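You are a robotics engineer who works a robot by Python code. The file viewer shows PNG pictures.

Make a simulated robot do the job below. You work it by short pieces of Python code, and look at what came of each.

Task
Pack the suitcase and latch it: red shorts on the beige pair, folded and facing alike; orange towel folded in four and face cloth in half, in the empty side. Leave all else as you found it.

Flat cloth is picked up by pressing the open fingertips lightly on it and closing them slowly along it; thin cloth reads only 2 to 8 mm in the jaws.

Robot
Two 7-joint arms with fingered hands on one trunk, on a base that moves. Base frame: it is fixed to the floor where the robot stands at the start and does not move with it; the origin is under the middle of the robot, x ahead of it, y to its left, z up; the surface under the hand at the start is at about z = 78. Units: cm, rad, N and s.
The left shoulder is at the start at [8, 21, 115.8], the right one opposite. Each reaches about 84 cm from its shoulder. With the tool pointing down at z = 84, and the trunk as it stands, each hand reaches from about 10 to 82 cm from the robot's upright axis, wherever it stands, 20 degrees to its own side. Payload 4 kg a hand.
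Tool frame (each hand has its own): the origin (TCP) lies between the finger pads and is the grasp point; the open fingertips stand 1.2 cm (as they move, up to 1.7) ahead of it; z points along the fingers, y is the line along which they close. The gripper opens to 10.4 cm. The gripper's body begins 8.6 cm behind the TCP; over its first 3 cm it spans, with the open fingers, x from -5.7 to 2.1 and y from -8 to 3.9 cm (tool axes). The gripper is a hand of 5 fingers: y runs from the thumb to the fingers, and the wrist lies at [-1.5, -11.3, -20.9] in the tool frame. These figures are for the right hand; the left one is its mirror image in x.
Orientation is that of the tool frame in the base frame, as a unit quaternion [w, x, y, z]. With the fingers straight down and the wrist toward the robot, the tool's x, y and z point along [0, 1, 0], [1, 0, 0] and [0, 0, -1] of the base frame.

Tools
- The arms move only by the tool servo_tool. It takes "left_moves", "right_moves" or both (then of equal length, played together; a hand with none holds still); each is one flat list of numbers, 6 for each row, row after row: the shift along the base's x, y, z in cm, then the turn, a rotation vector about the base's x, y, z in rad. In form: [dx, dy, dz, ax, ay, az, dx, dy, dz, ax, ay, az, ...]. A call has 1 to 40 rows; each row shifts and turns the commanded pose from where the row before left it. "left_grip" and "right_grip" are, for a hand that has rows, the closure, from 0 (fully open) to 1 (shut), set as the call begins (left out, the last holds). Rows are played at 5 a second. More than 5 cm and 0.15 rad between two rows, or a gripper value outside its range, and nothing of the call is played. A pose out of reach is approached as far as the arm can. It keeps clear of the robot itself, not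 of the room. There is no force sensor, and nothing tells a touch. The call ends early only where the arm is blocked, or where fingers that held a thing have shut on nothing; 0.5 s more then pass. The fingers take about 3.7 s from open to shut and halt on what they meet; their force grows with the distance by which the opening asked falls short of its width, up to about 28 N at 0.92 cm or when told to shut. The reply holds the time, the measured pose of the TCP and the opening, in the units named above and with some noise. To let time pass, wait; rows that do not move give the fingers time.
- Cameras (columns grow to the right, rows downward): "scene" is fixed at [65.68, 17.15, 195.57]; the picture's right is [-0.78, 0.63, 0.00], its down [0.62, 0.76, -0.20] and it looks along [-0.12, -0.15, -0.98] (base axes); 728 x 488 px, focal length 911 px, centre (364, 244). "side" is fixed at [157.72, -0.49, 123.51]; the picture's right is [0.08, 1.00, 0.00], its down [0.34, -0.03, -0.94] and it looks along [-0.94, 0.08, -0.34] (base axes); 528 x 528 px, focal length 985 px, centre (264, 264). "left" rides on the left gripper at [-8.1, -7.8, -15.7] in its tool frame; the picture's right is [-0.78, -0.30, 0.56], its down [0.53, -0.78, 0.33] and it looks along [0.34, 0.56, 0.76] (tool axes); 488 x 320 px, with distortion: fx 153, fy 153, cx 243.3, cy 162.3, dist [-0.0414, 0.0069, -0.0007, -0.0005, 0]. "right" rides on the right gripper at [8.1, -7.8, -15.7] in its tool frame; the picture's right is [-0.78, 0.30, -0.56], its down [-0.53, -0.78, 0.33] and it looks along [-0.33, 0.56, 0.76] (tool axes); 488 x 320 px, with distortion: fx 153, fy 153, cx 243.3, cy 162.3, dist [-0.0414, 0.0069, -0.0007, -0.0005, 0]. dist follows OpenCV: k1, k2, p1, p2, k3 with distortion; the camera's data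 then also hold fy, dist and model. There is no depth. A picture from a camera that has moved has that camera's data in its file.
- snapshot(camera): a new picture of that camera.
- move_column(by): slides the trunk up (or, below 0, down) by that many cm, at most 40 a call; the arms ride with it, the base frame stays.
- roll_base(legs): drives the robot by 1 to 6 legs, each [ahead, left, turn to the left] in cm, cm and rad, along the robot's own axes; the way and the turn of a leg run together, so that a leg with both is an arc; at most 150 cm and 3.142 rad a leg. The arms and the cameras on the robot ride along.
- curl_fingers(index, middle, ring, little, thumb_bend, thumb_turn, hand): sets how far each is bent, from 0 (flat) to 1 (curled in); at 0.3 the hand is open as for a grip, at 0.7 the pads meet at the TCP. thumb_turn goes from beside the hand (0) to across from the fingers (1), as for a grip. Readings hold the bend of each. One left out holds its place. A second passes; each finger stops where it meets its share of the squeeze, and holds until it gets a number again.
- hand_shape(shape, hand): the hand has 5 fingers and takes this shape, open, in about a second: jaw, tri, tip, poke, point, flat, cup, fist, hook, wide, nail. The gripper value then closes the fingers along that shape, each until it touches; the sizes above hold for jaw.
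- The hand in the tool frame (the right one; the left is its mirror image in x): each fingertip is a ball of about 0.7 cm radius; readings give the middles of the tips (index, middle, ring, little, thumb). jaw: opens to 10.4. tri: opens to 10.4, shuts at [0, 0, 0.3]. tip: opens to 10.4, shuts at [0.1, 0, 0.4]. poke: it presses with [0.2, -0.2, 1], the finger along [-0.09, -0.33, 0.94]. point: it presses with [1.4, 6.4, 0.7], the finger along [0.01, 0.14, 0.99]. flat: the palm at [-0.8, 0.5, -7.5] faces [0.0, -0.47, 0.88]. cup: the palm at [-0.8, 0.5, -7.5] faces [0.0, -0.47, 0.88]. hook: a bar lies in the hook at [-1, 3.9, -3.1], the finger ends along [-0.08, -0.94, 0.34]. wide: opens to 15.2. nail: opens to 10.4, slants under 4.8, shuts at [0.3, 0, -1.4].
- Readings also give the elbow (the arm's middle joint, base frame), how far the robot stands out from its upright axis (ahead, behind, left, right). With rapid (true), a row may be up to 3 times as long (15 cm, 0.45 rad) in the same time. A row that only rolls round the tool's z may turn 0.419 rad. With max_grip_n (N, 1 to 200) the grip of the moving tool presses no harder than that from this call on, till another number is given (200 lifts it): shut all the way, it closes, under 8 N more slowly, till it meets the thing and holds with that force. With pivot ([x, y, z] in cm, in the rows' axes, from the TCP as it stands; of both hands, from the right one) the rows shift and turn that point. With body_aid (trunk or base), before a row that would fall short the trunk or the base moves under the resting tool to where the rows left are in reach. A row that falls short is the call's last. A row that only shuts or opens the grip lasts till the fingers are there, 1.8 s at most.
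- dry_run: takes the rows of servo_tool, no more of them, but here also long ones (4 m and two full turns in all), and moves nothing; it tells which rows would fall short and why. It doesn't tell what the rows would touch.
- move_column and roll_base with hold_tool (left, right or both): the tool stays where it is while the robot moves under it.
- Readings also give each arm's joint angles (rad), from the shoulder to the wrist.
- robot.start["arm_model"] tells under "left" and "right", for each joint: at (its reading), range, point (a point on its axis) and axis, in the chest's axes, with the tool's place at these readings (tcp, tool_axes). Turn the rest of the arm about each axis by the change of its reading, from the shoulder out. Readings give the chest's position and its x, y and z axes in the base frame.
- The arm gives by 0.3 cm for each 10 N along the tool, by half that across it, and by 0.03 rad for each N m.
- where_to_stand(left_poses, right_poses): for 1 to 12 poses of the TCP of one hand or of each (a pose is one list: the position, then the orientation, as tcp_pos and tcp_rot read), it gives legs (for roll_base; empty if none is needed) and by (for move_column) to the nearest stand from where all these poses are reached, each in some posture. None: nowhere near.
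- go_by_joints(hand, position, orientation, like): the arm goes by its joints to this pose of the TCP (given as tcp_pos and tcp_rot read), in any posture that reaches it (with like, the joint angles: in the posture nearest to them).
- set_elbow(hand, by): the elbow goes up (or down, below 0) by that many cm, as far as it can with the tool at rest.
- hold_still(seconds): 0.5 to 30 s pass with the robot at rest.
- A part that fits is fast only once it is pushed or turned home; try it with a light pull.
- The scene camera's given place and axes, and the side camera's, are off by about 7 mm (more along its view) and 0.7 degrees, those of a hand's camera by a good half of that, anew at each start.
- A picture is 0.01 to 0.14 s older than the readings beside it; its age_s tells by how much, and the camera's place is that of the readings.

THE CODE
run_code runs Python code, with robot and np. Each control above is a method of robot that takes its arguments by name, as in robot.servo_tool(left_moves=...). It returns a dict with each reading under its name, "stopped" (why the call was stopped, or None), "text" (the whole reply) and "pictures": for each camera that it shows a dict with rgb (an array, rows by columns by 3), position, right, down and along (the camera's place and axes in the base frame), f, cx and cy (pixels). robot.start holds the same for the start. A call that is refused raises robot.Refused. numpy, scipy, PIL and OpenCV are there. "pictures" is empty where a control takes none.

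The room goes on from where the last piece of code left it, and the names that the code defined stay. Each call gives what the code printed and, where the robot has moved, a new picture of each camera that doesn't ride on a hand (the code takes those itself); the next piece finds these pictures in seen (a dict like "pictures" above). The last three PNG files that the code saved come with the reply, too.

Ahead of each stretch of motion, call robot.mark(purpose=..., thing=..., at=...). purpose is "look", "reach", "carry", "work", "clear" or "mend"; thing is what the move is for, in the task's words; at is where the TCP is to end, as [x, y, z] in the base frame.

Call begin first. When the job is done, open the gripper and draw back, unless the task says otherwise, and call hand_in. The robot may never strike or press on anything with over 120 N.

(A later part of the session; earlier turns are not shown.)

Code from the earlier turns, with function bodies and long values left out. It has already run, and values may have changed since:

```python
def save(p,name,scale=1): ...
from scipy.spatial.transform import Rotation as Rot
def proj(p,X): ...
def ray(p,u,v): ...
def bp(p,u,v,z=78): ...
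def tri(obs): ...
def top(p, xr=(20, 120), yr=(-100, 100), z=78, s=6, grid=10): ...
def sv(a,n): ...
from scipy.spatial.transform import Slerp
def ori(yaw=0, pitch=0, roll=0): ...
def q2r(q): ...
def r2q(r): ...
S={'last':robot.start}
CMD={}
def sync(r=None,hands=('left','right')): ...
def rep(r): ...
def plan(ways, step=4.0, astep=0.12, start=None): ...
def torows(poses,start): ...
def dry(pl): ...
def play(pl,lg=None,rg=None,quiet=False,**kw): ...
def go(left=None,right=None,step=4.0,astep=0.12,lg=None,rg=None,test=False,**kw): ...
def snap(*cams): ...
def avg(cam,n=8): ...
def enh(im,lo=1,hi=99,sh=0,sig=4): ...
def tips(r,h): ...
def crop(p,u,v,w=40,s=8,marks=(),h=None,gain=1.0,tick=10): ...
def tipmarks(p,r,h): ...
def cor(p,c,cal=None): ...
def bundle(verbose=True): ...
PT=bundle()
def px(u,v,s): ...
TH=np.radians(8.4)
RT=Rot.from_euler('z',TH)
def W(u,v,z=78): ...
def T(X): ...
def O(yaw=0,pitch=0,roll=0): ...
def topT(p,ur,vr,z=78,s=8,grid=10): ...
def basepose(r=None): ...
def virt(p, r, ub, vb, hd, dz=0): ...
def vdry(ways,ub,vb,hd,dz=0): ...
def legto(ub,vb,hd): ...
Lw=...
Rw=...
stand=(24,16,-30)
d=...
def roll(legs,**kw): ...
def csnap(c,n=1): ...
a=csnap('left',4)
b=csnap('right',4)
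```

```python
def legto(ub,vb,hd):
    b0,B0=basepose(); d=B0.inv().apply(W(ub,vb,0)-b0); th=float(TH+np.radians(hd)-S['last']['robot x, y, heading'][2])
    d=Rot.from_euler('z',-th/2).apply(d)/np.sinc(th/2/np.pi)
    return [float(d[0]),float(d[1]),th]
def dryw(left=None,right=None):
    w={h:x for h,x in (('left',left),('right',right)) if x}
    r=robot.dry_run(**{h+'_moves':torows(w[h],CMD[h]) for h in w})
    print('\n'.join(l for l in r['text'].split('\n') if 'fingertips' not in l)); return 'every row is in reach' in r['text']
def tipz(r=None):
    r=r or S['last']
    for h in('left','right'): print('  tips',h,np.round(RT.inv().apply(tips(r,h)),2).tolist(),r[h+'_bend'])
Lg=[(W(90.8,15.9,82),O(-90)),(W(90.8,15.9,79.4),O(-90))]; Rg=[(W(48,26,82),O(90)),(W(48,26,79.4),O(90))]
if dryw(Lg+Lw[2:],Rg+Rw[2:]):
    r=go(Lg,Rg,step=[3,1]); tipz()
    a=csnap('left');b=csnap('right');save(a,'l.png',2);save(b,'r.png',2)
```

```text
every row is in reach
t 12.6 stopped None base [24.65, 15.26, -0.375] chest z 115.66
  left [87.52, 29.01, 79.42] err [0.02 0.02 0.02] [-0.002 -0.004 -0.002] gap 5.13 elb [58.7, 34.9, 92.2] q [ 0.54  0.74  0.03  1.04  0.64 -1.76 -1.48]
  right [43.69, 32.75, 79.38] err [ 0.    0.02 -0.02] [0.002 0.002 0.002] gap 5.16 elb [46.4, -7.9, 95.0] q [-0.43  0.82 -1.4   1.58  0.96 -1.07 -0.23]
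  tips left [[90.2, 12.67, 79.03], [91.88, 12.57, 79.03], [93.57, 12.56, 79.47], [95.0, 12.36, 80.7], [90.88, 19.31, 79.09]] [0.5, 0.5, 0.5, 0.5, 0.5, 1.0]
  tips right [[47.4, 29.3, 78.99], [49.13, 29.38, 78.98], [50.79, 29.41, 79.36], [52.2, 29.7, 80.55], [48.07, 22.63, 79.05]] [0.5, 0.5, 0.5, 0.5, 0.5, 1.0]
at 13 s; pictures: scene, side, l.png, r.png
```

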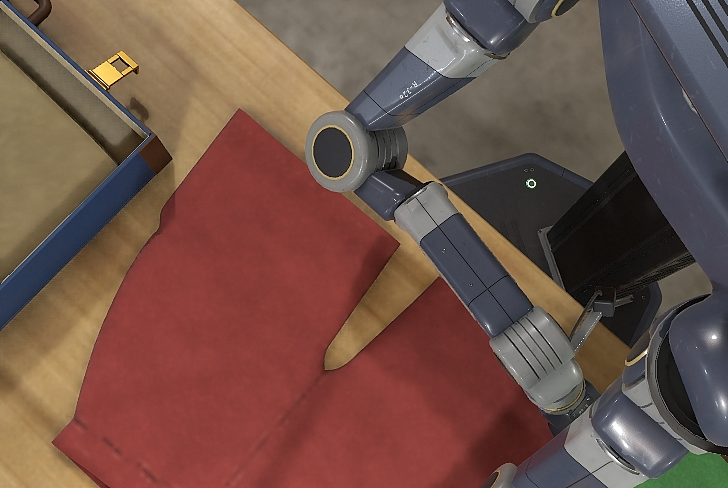

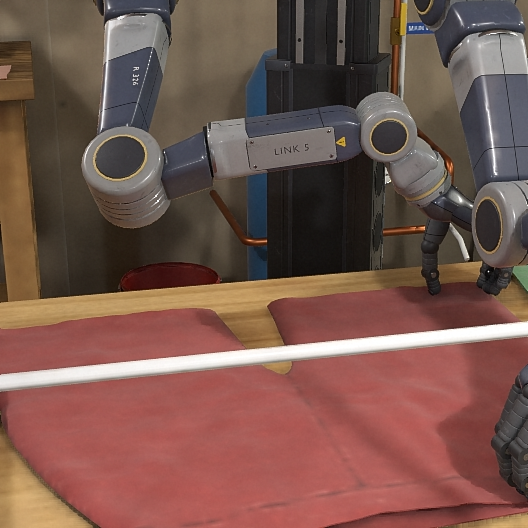

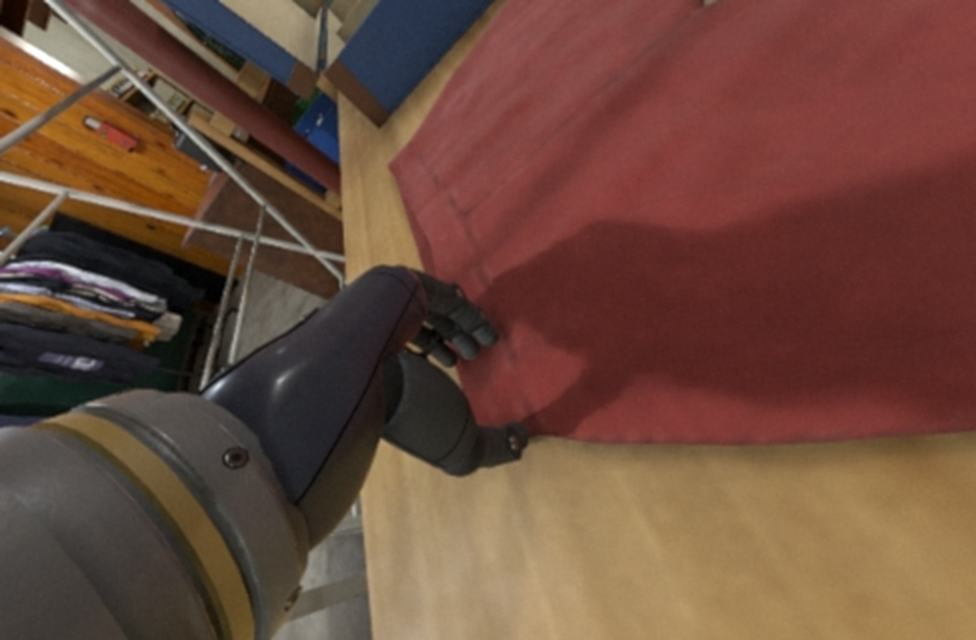

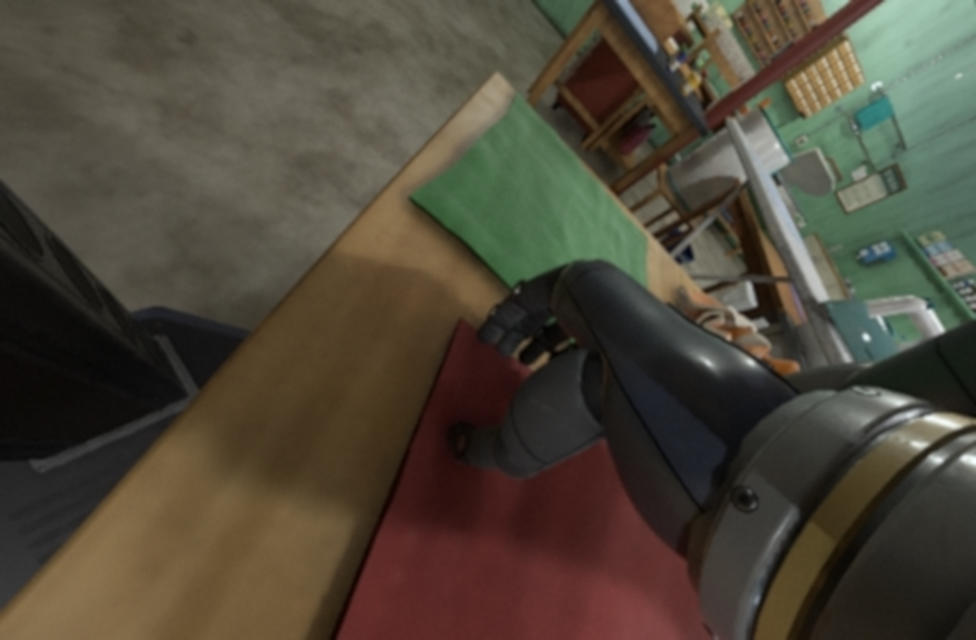

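```python
def rel(h,du=0,dv=0,dz=0): return (CMD[h][0]+RT.apply([du,dv,dz]),CMD[h][1])
r=go([rel('left',dz=-0.4)],[rel('right',dz=-0.4)]); tipz()
```

```text
t 13.3 stopped None base [24.65, 15.26, -0.375] chest z 115.68
  left [87.52, 28.98, 79.32] err [ 0.02 -0.01  0.32] [-0.007 -0.009 -0.   ] gap 5.21 elb [58.6, 34.9, 92.21] q [ 0.54  0.74  0.04  1.03  0.64 -1.76 -1.49]
  right [43.67, 32.8, 79.34] err [-0.02  0.07  0.34] [ 0.002 -0.002  0.002] gap 5.21 elb [46.4, -7.9, 95.0] q [-0.44  0.82 -1.4   1.58  0.96 -1.07 -0.24]
  tips left [[90.21, 12.64, 78.94], [91.89, 12.54, 78.96], [93.57, 12.53, 79.4], [94.99, 12.34, 80.64], [90.87, 19.28, 78.97]] [0.5, 0.5, 0.5, 0.5, 0.5, 1.0]
  tips right [[47.39, 29.35, 78.94], [49.12, 29.43, 78.94], [50.78, 29.46, 79.33], [52.18, 29.75, 80.53], [48.06, 22.68, 79.01]] [0.5, 0.5, 0.5, 0.5, 0.51, 1.0]
at 13 s; pictures: scene, side
```

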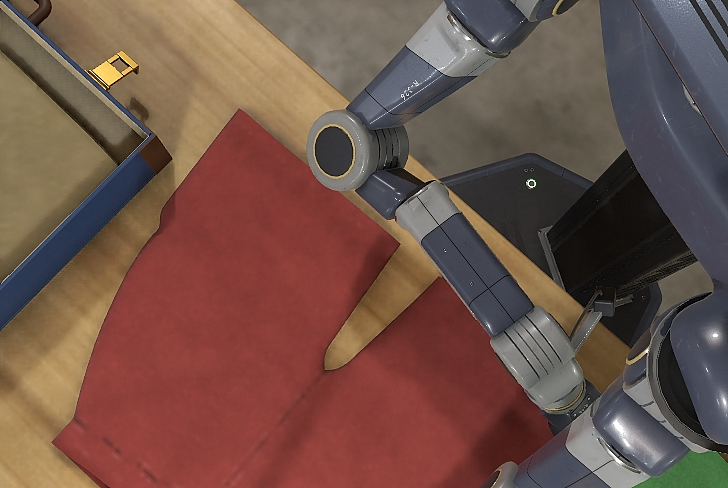

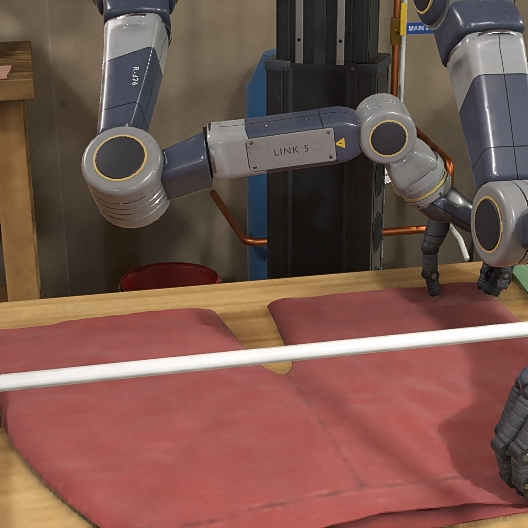

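```python
def hold(hands,n,lg=None,rg=None,dz=0,**kw):
    pl={h:[(CMD[h][0]+np.array([0,0,dz]),CMD[h][1])]*n for h in hands}
    return play(pl,lg,rg,**kw)
r=hold(['left','right'],11,lg=1,rg=1,dz=0.15); tipz()
def both(n1='l.png',n2='r.png',g=1.4):
    a=csnap('left',3);b=csnap('right',3)
    sv(np.hstack([crop(a,250,190,w=90,s=4,gain=g,tick=20),crop(b,237,190,w=90,s=4,gain=g,tick=20)]),'z.png'); return a,b
a,b=both()
```

```text
t 16.0 stopped None base [24.65, 15.27, -0.375] chest z 115.65
  left [87.45, 28.97, 79.42] err [-0.05 -0.02  0.27] [-0.004 -0.006 -0.002] gap 0.03 elb [58.6, 34.9, 92.21] q [ 0.54  0.74  0.04  1.04  0.64 -1.76 -1.48]
  right [43.74, 32.75, 79.35] err [0.05 0.02 0.2 ] [ 0.002 -0.002  0.002] gap 0.0 elb [46.4, -7.9, 95.0] q [-0.43  0.82 -1.4   1.58  0.96 -1.07 -0.24]
  tips left [[90.25, 14.72, 79.06], [91.83, 14.89, 79.08], [93.52, 15.45, 79.46], [94.98, 15.47, 80.65], [90.67, 16.53, 79.06]] [0.66, 0.68, 0.71, 0.71, 0.7, 1.0]
  tips right [[47.45, 26.09, 78.97], [49.05, 26.39, 78.99], [50.87, 25.94, 79.26], [52.34, 26.18, 80.55], [48.3, 24.78, 79.11]] [0.71, 0.71, 0.71, 0.72, 0.65, 1.0]
at 16 s; pictures: scene, side, z.png
```

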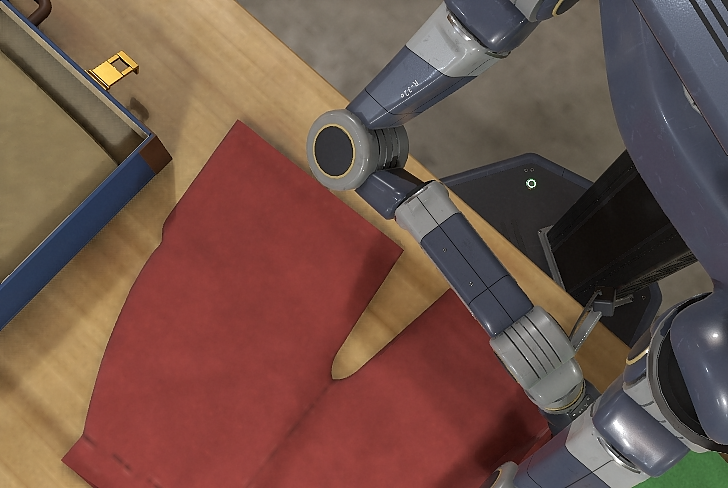

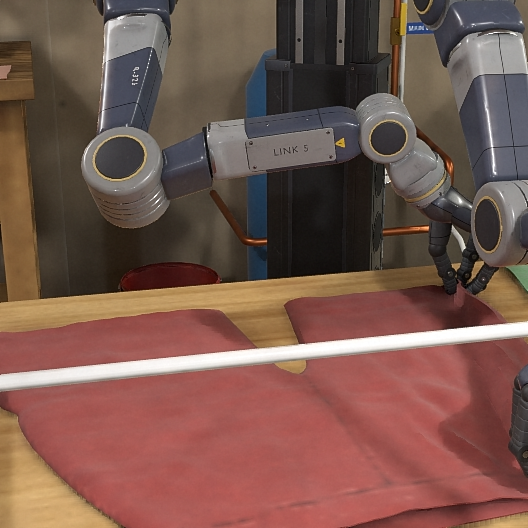

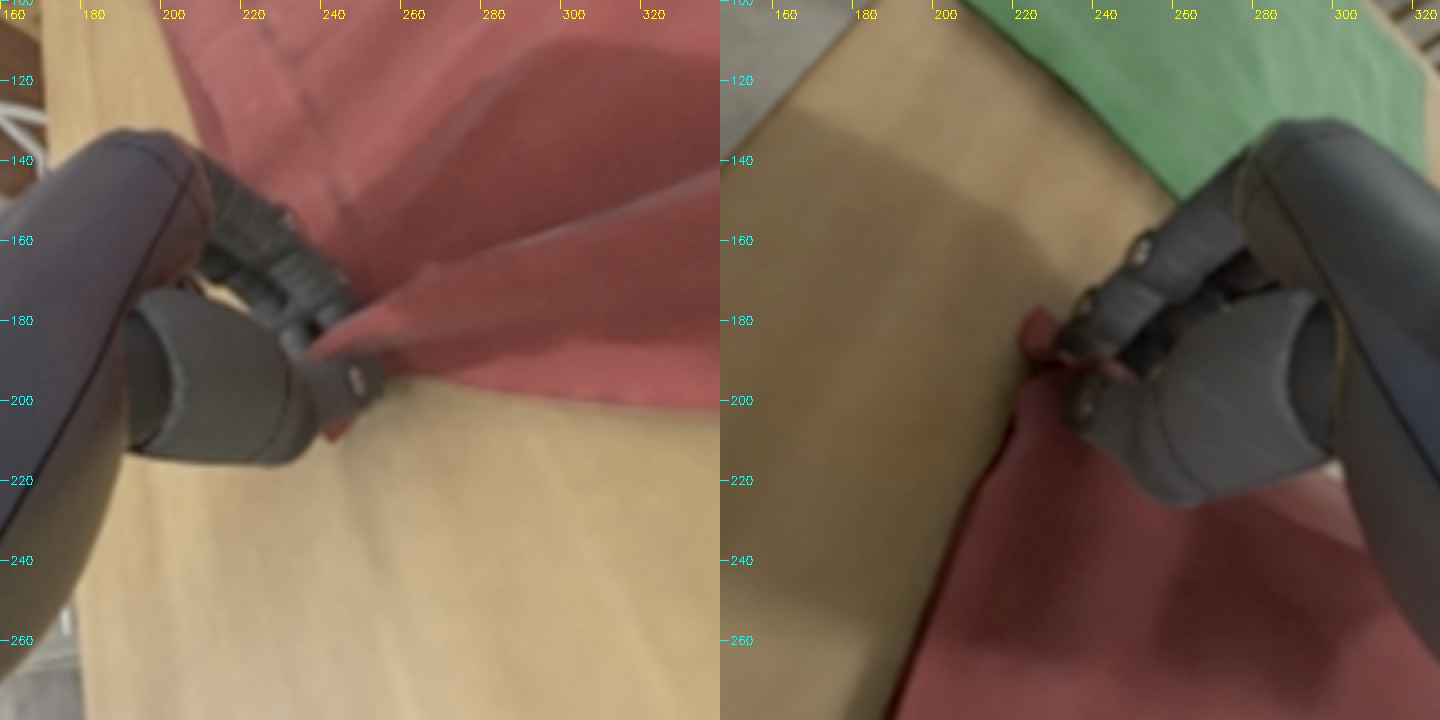

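```python
def redmask(im):
    f=im.astype(np.float32); return ((f[...,0]>1.55*f[...,1])&(f[...,0]>50)&(f[...,2]>0.72*f[...,1])).astype(np.uint8)
s=csnap('scene',4)
RH=T(bp(s,236.5,120,78.6));RW=T(bp(s,61.5,460,78.9));CR=T(bp(s,332,380,78.3));RI=T(bp(s,403,250,78.5))
print(RH,RW,CR,RI)
# original symmetric axis carried by the rigid shift of the right half
def rigid(A,B):
    A=np.array(A)[:,:2];B=np.array(B)[:,:2];a,b=A.mean(0),B.mean(0);H=(A-a).T@(B-b)
    th=np.arctan2(H[0,1]-H[1,0],H[0,0]+H[1,1]);R=np.array([[np.cos(th),-np.sin(th)],[np.sin(th),np.cos(th)]]);return R,b-R@a,np.degrees(th)
Rm,tm,th=rigid([T(PT[k]) for k in('RH','RW','CR','RI')],[RH,RW,CR,RI]);print(th)
c0=Rm@np.array([46.6,-2.0])+tm;c1=Rm@np.array([94.4,0.0])+tm;print(c0,c1)
ax=(c1-c0)/np.linalg.norm(c1-c0);nx=np.array([-ax[1],ax[0]])
def foldpt(p0,c0,nx,ang,k,zend=0,short=0):
    d=(p0[:2]-c0)@nx; foot=p0[:2]-d*nx; f=ang/180
    q=foot+nx*(d*np.cos(np.radians(ang))+np.sign(d)*short*f)
    return np.r_[q,p0[2]+k*abs(d)*np.sin(np.radians(ang))+zend*f]
pL=T(CMD['left'][0]);pR=T(CMD['right'][0])
angs=[20,40,65,90,115,140,160,180]
FL=[(W(*foldpt(pL,c0,nx,a,0.75,1.6,1.2)),O(-90+25*a/180,-10*a/180)) for a in angs]
FR=[(W(*foldpt(pR,c0,nx,a,0.68,1.6,1.5)),O(90-10*a/180,25*a/180)) for a in angs]
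for x,y in zip(FL,FR): print(T(x[0]),T(y[0]),round(np.linalg.norm(x[0]-y[0]),1))
if dryw(FL,FR):
    robot.mark(purpose='work',thing='red shorts: fold left half over right',at=FR[-1][0].tolist())
    r=go(FL[:4],FR[:4],step=2.2)
    a=csnap('left');b=csnap('right');save(a,'l.png',2);save(b,'r.png',2)
```

```text
[ 49.27 -32.76  78.6 ] [ 95.73 -17.29  78.9 ] [65.6   0.43 78.3 ] [47.06 -4.37 78.5 ]
1.8942796410959861
[46.79693003 -1.06557846] [94.50469756  2.51337641]
[90.85 15.21 82.82] [48.11 24.55 85.58] 43.8
[91.02 12.99 86.07] [48.45 20.06 91.26] 43.5
[91.36  8.49 88.99] [49.12 11.05 96.31] 42.9
[91.77  2.91 90.17] [ 4.996e+01 -8.000e-02  9.824e+01] 42.7
[92.19 -2.67 89.43] [ 50.79 -11.21  96.75] 42.9
[92.53 -7.17 86.96] [ 51.47 -20.21  92.15] 43.4
[92.7  -9.39 84.07] [ 51.8  -24.7   86.83] 43.8
[ 92.75 -10.08  80.75] [ 51.91 -26.15  80.75] 43.9
every row is in reach
t 21.1 stopped None base [24.65, 15.26, -0.375] chest z 115.6
  left [90.19, 16.26, 90.25] err [-0.17 -0.03  0.08] [-0.005 -0.003 -0.001] gap 0.0 elb [62.7, 29.2, 96.1] q [ 0.26  0.93 -0.01  1.14  0.51 -1.75 -0.9 ]
  right [49.47, 7.18, 98.23] err [ 0.04 -0.04 -0.01] [-0.006 -0.005  0.004] gap 0.0 elb [37.9, -25.5, 95.9] q [ 0.49  0.89 -1.02  2.08  1.66 -1.6  -0.58]
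at 21 s; pictures: scene, side, l.png, r.png
```

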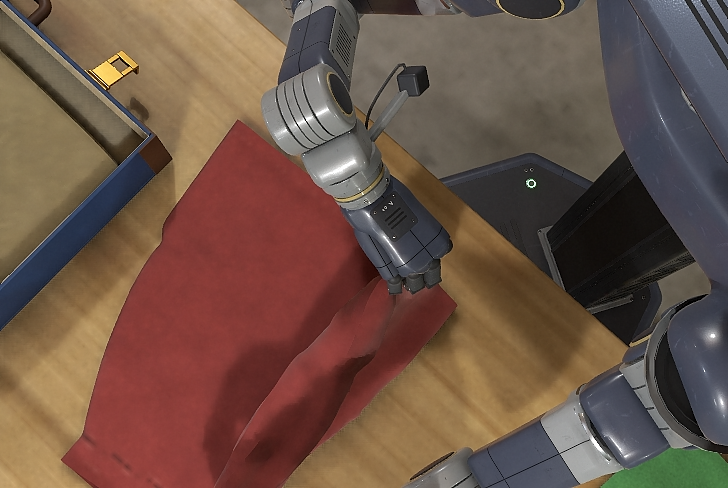

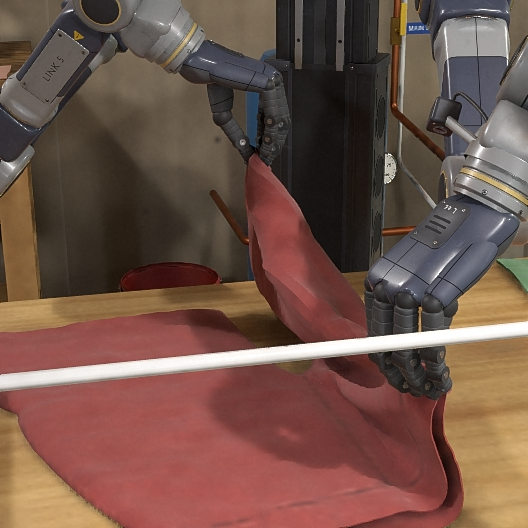

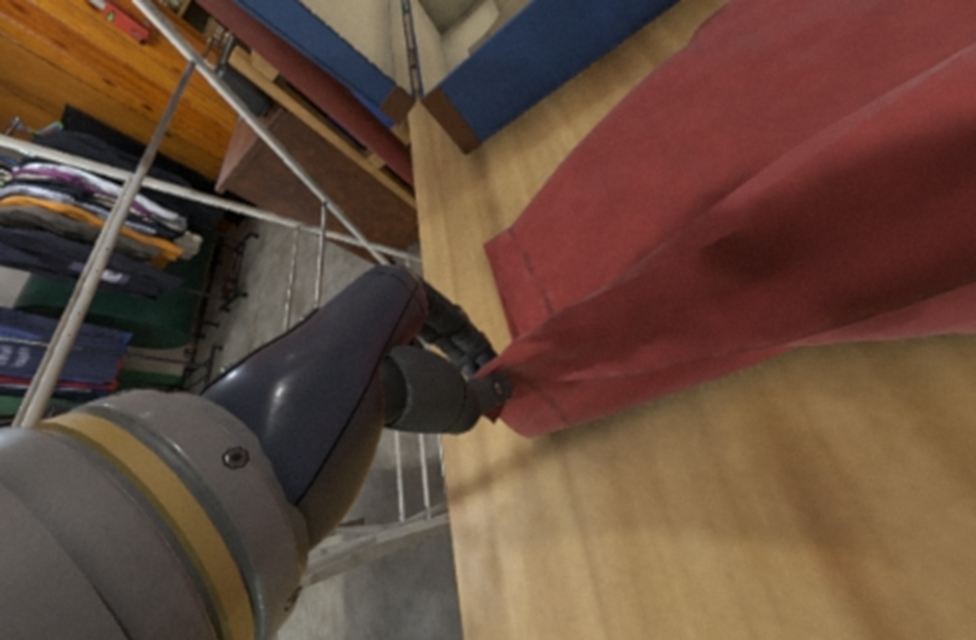

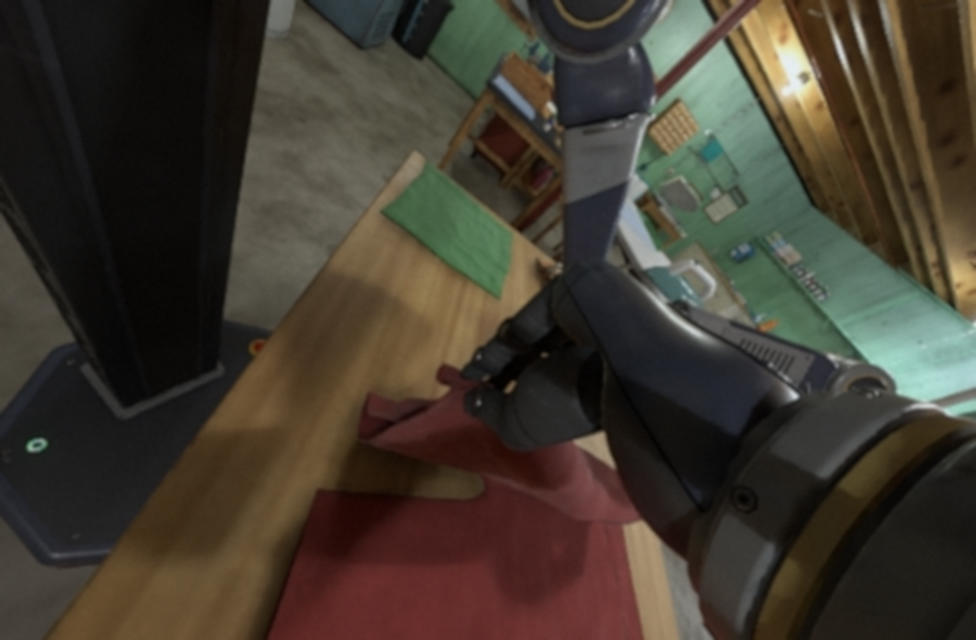

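```python
r=go(FL[4:6],FR[4:6],step=2.2)
if min(r['right_elbow'][2],r['left_elbow'][2])>90:
    r=go(FL[6:7],FR[6:7],step=2.0)
print(T(r['right_elbow']),T(r['left_elbow']))
s=csnap('scene',3); sv(topT(s,(35,105),(-45,25),z=79,s=12,grid=5),'a.png')
a=csnap('left');b=csnap('right');save(a,'l.png',2);save(b,'r.png',2)
```

```text
t 24.1 stopped None base [24.65, 15.26, -0.375] chest z 115.69
  left [92.4, 6.33, 87.07] err [-0.18 -0.1   0.11] [-0.003 -0.003 -0.   ] gap 0.0 elb [63.4, 24.7, 98.2] q [ 0.07  1.02 -0.07  0.88  0.39 -1.49 -0.68]
  right [53.92, -12.47, 92.12] err [ 0.05  0.   -0.03] [-0.002  0.    -0.001] gap 0.0 elb [27.3, -30.8, 97.3] q [ 1.    0.94 -1.18  1.6   1.92 -1.78 -1.31]
t 26.0 stopped None base [24.65, 15.26, -0.375] chest z 115.69
  left [92.89, 4.21, 84.17] err [-0.19 -0.04  0.1 ] [-0.001 -0.001 -0.005] gap 0.0 elb [63.3, 23.6, 98.5] q [ 0.03  1.03 -0.08  0.75  0.36 -1.38 -0.63]
  right [54.92, -16.9, 86.75] err [ 0.06 -0.03 -0.08] [-0.001  0.004 -0.003] gap 0.0 elb [26.9, -29.9, 96.2] q [ 1.    0.89 -1.18  1.35  1.86 -1.83 -1.55]
[ 22.24 -33.51  96.2 ] [66.07 14.1  98.5 ]
at 26 s; pictures: scene, side, a.png, l.png, r.png
```

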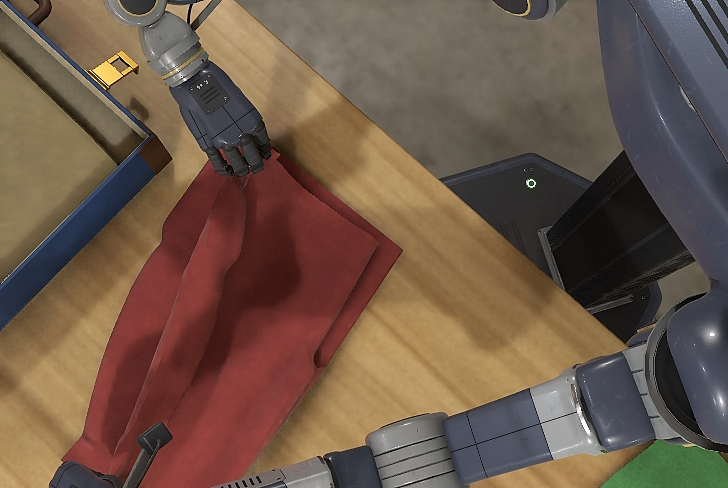

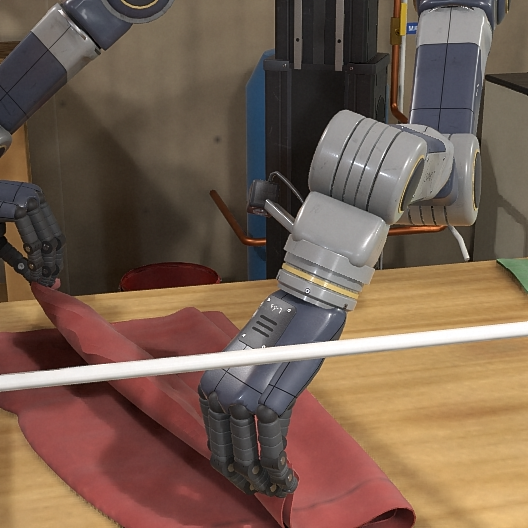

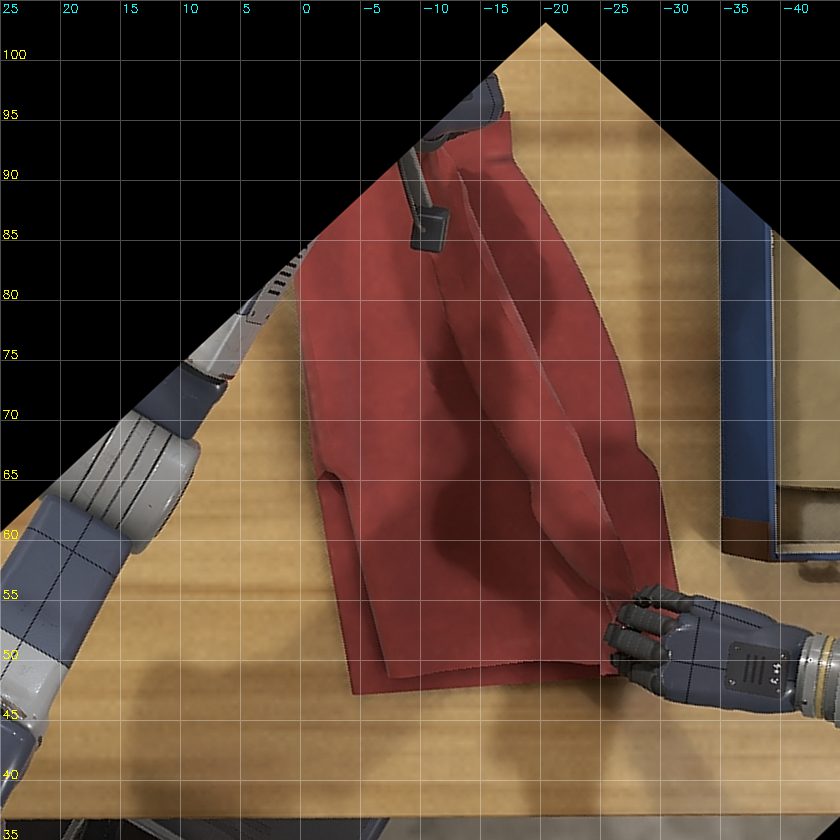

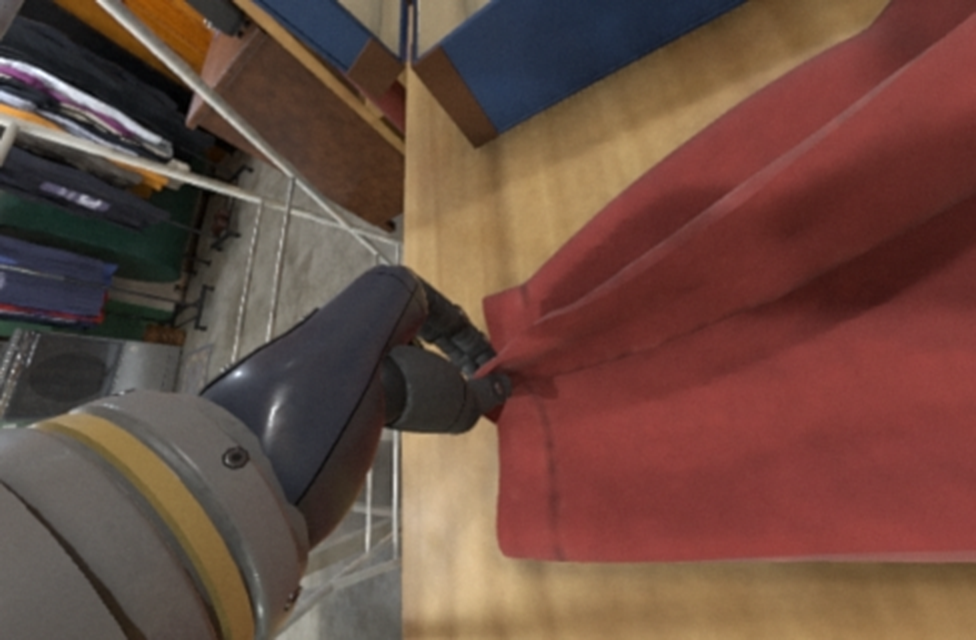

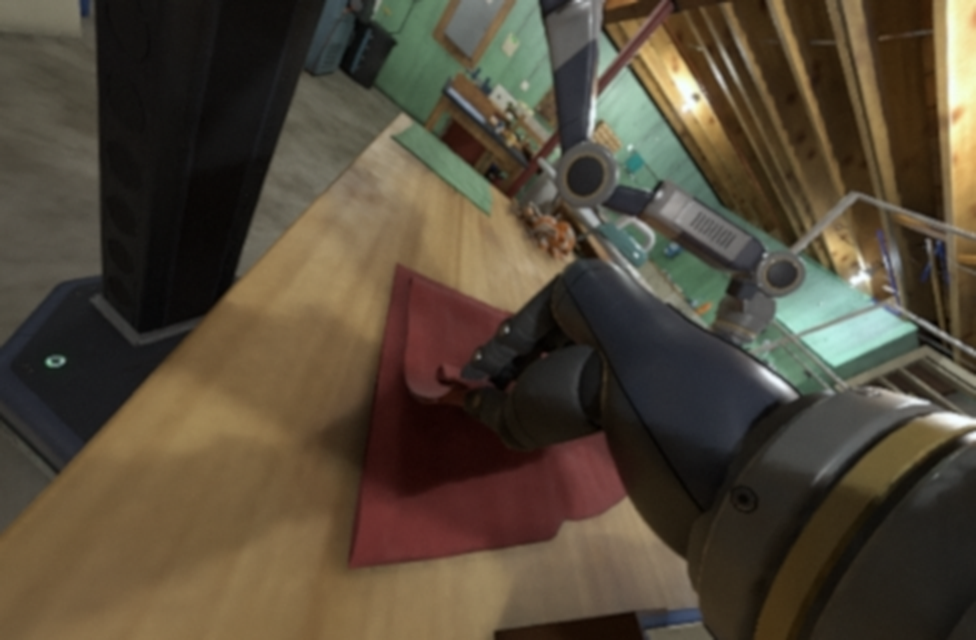

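```python
a=csnap('left',4);b=csnap('right',4)
sv(np.hstack([topT(a,(60,102),(-30,12),z=79.5,s=16,grid=5),topT(b,(38,80),(-37,5),z=79,s=16,grid=5)]),'a.png')
sd=csnap('side',3)
print('waist fold',tri([(a,*px(503,556,2)),(sd,414,517)]))
print(T(tri([(a,*px(503,556,2)),(sd,414,517)])[0]))
```

```text
waist fold (array([93.54, 15.84, 79.79]), [array([ 0.4, -2.3]), array([ 3.1, -1.7])])
[94.85  2.01 79.79]
at 26 s; pictures: a.png
```

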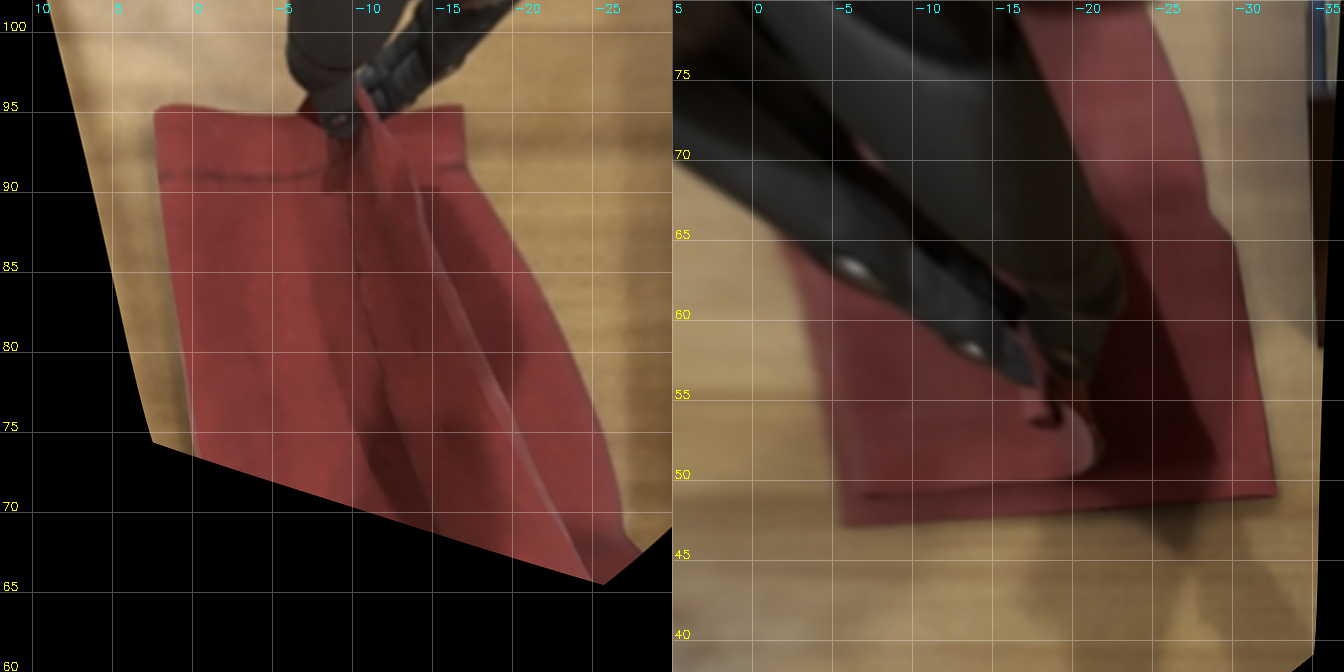

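```python
robot.mark(purpose='mend',thing='red shorts: upper leg dragged too far',at=W(51,-24.3,81).tolist())
L2=[(W(92.4,-7,86.5),O(-69,-8))];R2=[(W(50.2,-10,96.5),O(84,16))]
r=go(L2,R2,step=2.5)
s=csnap('scene',3); sv(topT(s,(35,105),(-45,25),z=79,s=12,grid=5),'a.png')
b=csnap('right');save(b,'r.png',2)
```

```text
t 28.6 stopped None base [24.65, 15.26, -0.375] chest z 115.7
  left [92.27, 6.54, 86.56] err [-0.16 -0.03  0.06] [ 0.005  0.    -0.002] gap 0.0 elb [63.2, 24.7, 97.9] q [ 0.07  1.   -0.07  0.88  0.38 -1.49 -0.66]
  right [51.2, -2.47, 96.5] err [0.08 0.09 0.  ] [ 0.004  0.002 -0.001] gap 0.0 elb [30.3, -30.5, 97.7] q [ 0.87  0.95 -1.17  1.92  1.9  -1.63 -0.95]
at 29 s; pictures: scene, side, a.png, r.png
```

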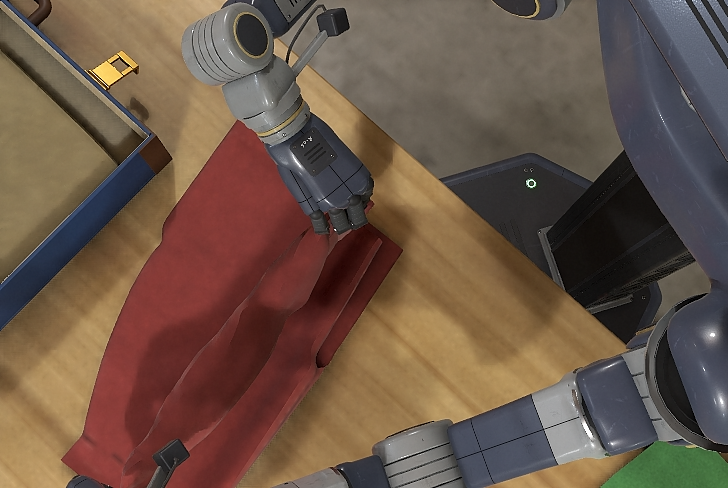

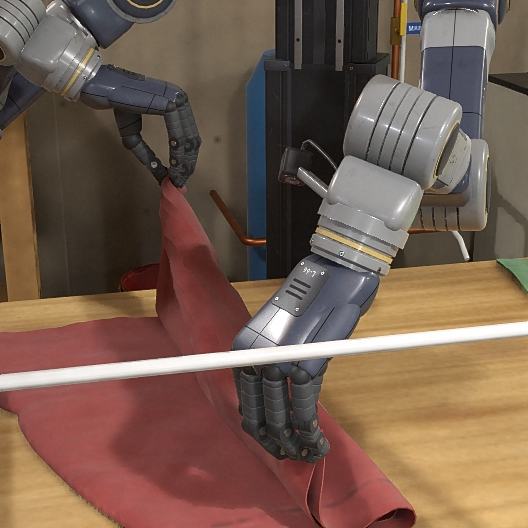

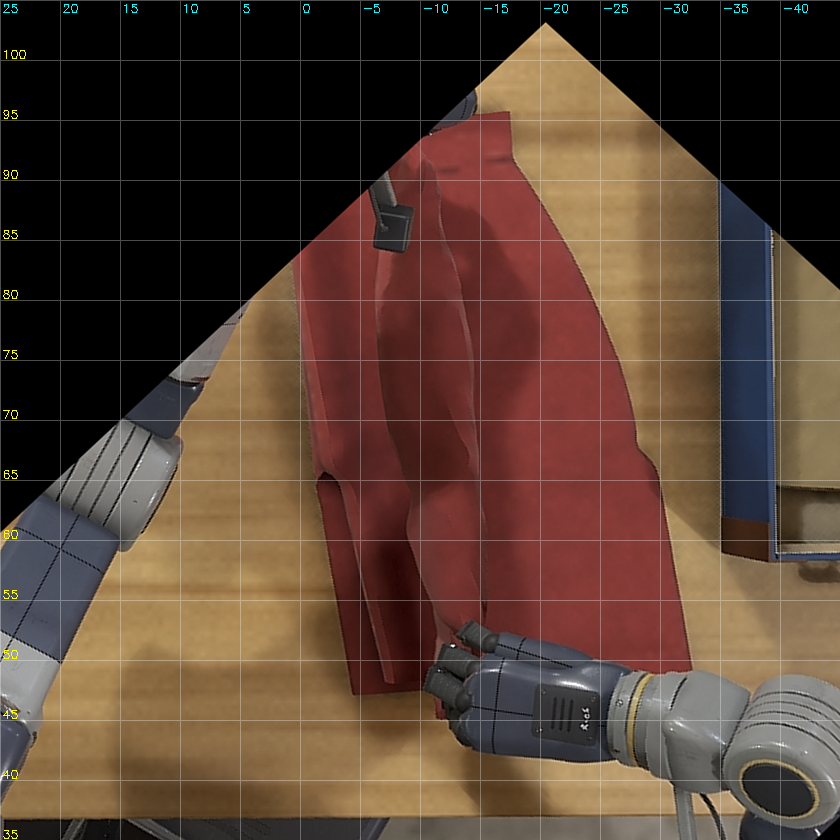

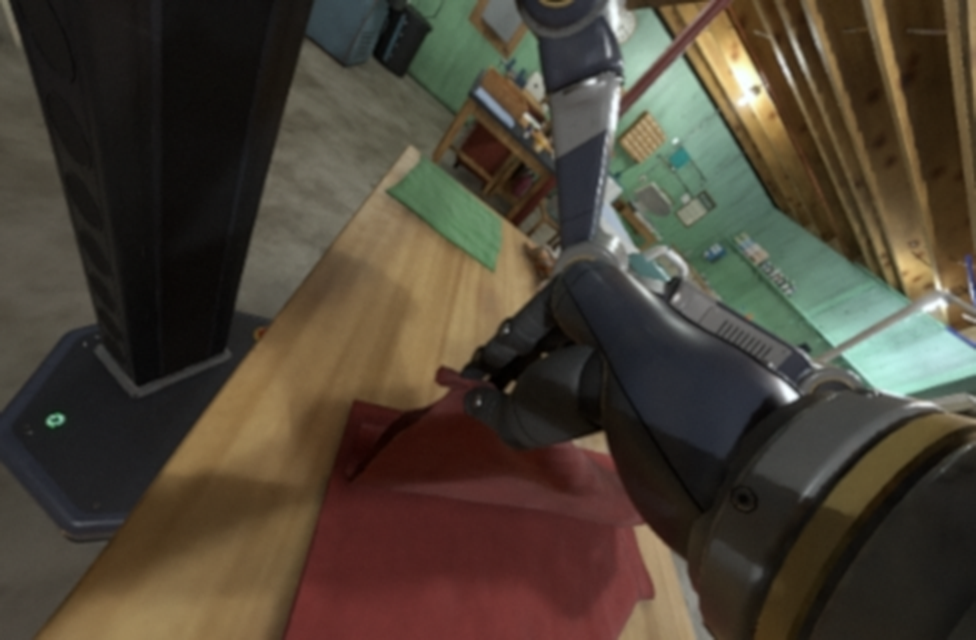

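```python
L2=[(W(92.1,-3,89.3),O(-72,-7))];R2=[(W(50.0,-3.5,101.3),O(85,13))]
r=go(L2,R2,step=2.5)
s=csnap('scene',3); sv(topT(s,(35,105),(-45,25),z=79,s=12,grid=5),'a.png')
b=csnap('right');save(b,'r.png',2)
```

```text
t 30.3 stopped None base [24.65, 15.26, -0.375] chest z 115.67
  left [91.38, 10.48, 89.34] err [-0.17 -0.01  0.04] [ 0.001 -0.006  0.002] gap 0.0 elb [63.1, 26.5, 97.2] q [ 0.14  0.97 -0.05  1.03  0.42 -1.62 -0.73]
  right [50.07, 3.92, 101.34] err [0.1  0.08 0.04] [-0.    -0.001 -0.001] gap 0.0 elb [36.9, -30.8, 101.9] q [ 0.64  1.13 -1.09  2.03  1.91 -1.5  -0.64]
at 31 s; pictures: scene, side, a.png, r.png
```

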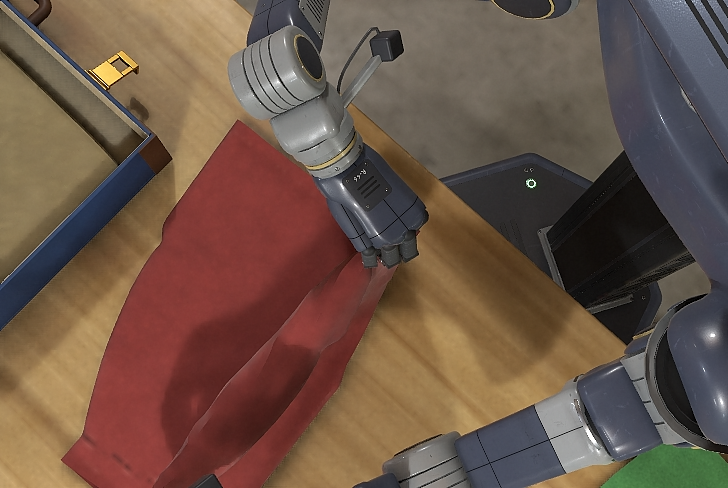

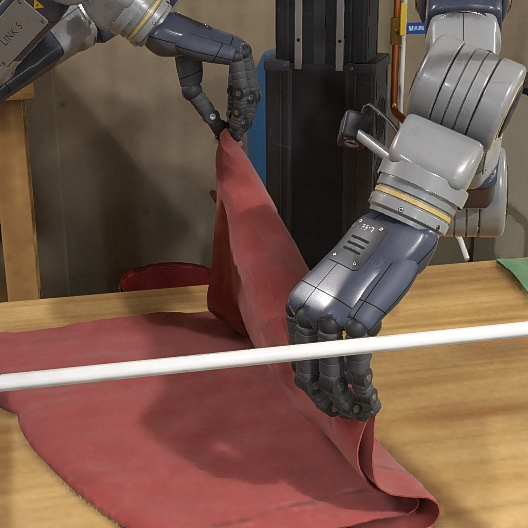

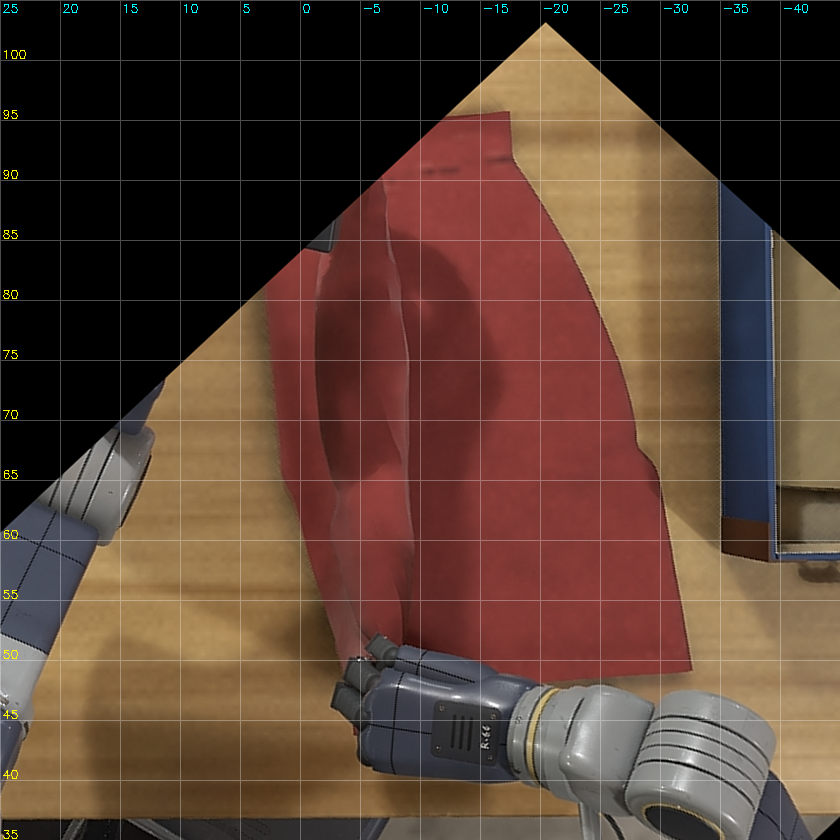

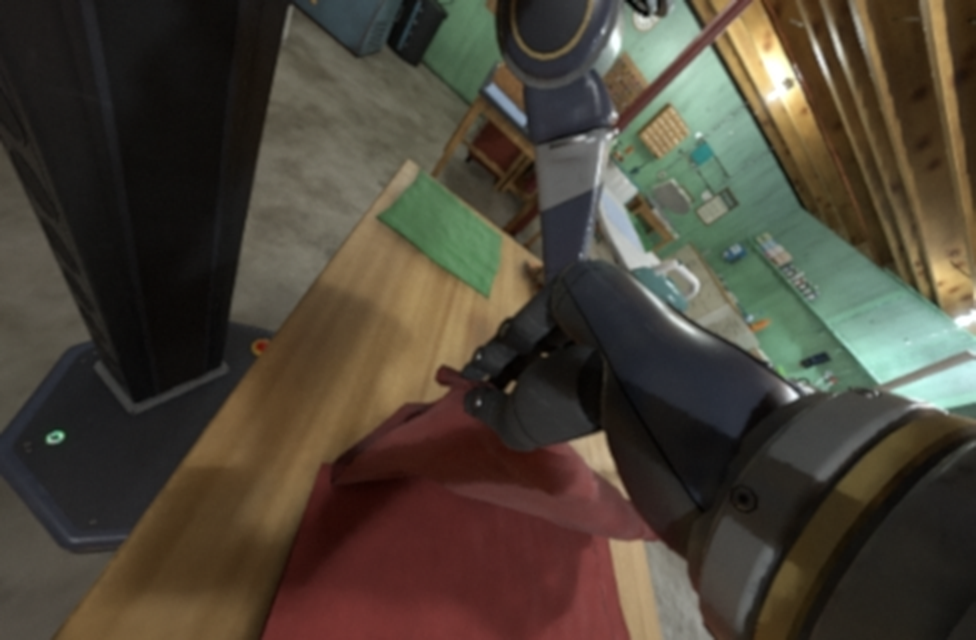

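```python
robot.mark(purpose='work',thing='red shorts: fold left half over right',at=W(51,-23.8,81.3).tolist())
L2=[(W(92.3,-5.5,86),O(-69,-8)),(W(92.7,-10,81.2),O(-65,-10))];R2=[(W(50.3,-12,91),O(84,18)),(W(51,-23.5,81.6),O(82,25))]
r=go(L2,R2,step=2.2)
s=csnap('scene',3); sv(topT(s,(35,105),(-45,25),z=79,s=12,grid=5),'a.png')
a=csnap('left');b=csnap('right');save(a,'l.png',2);save(b,'r.png',2)
```

```text
t 34.6 stopped None base [24.65, 15.26, -0.375] chest z 115.6
  left [92.96, 3.57, 81.25] err [-0.21 -0.08  0.05] [ 0.005 -0.    -0.005] gap 0.0 elb [63.0, 23.1, 98.2] q [ 0.01  1.02 -0.09  0.68  0.33 -1.3  -0.58]
  right [53.91, -15.74, 81.65] err [0.02 0.06 0.05] [-0.003  0.001 -0.001] gap 0.0 elb [25.9, -28.7, 94.7] q [ 1.04  0.82 -1.29  1.28  1.84 -1.79 -1.7 ]
at 35 s; pictures: scene, side, a.png, l.png, r.png
```

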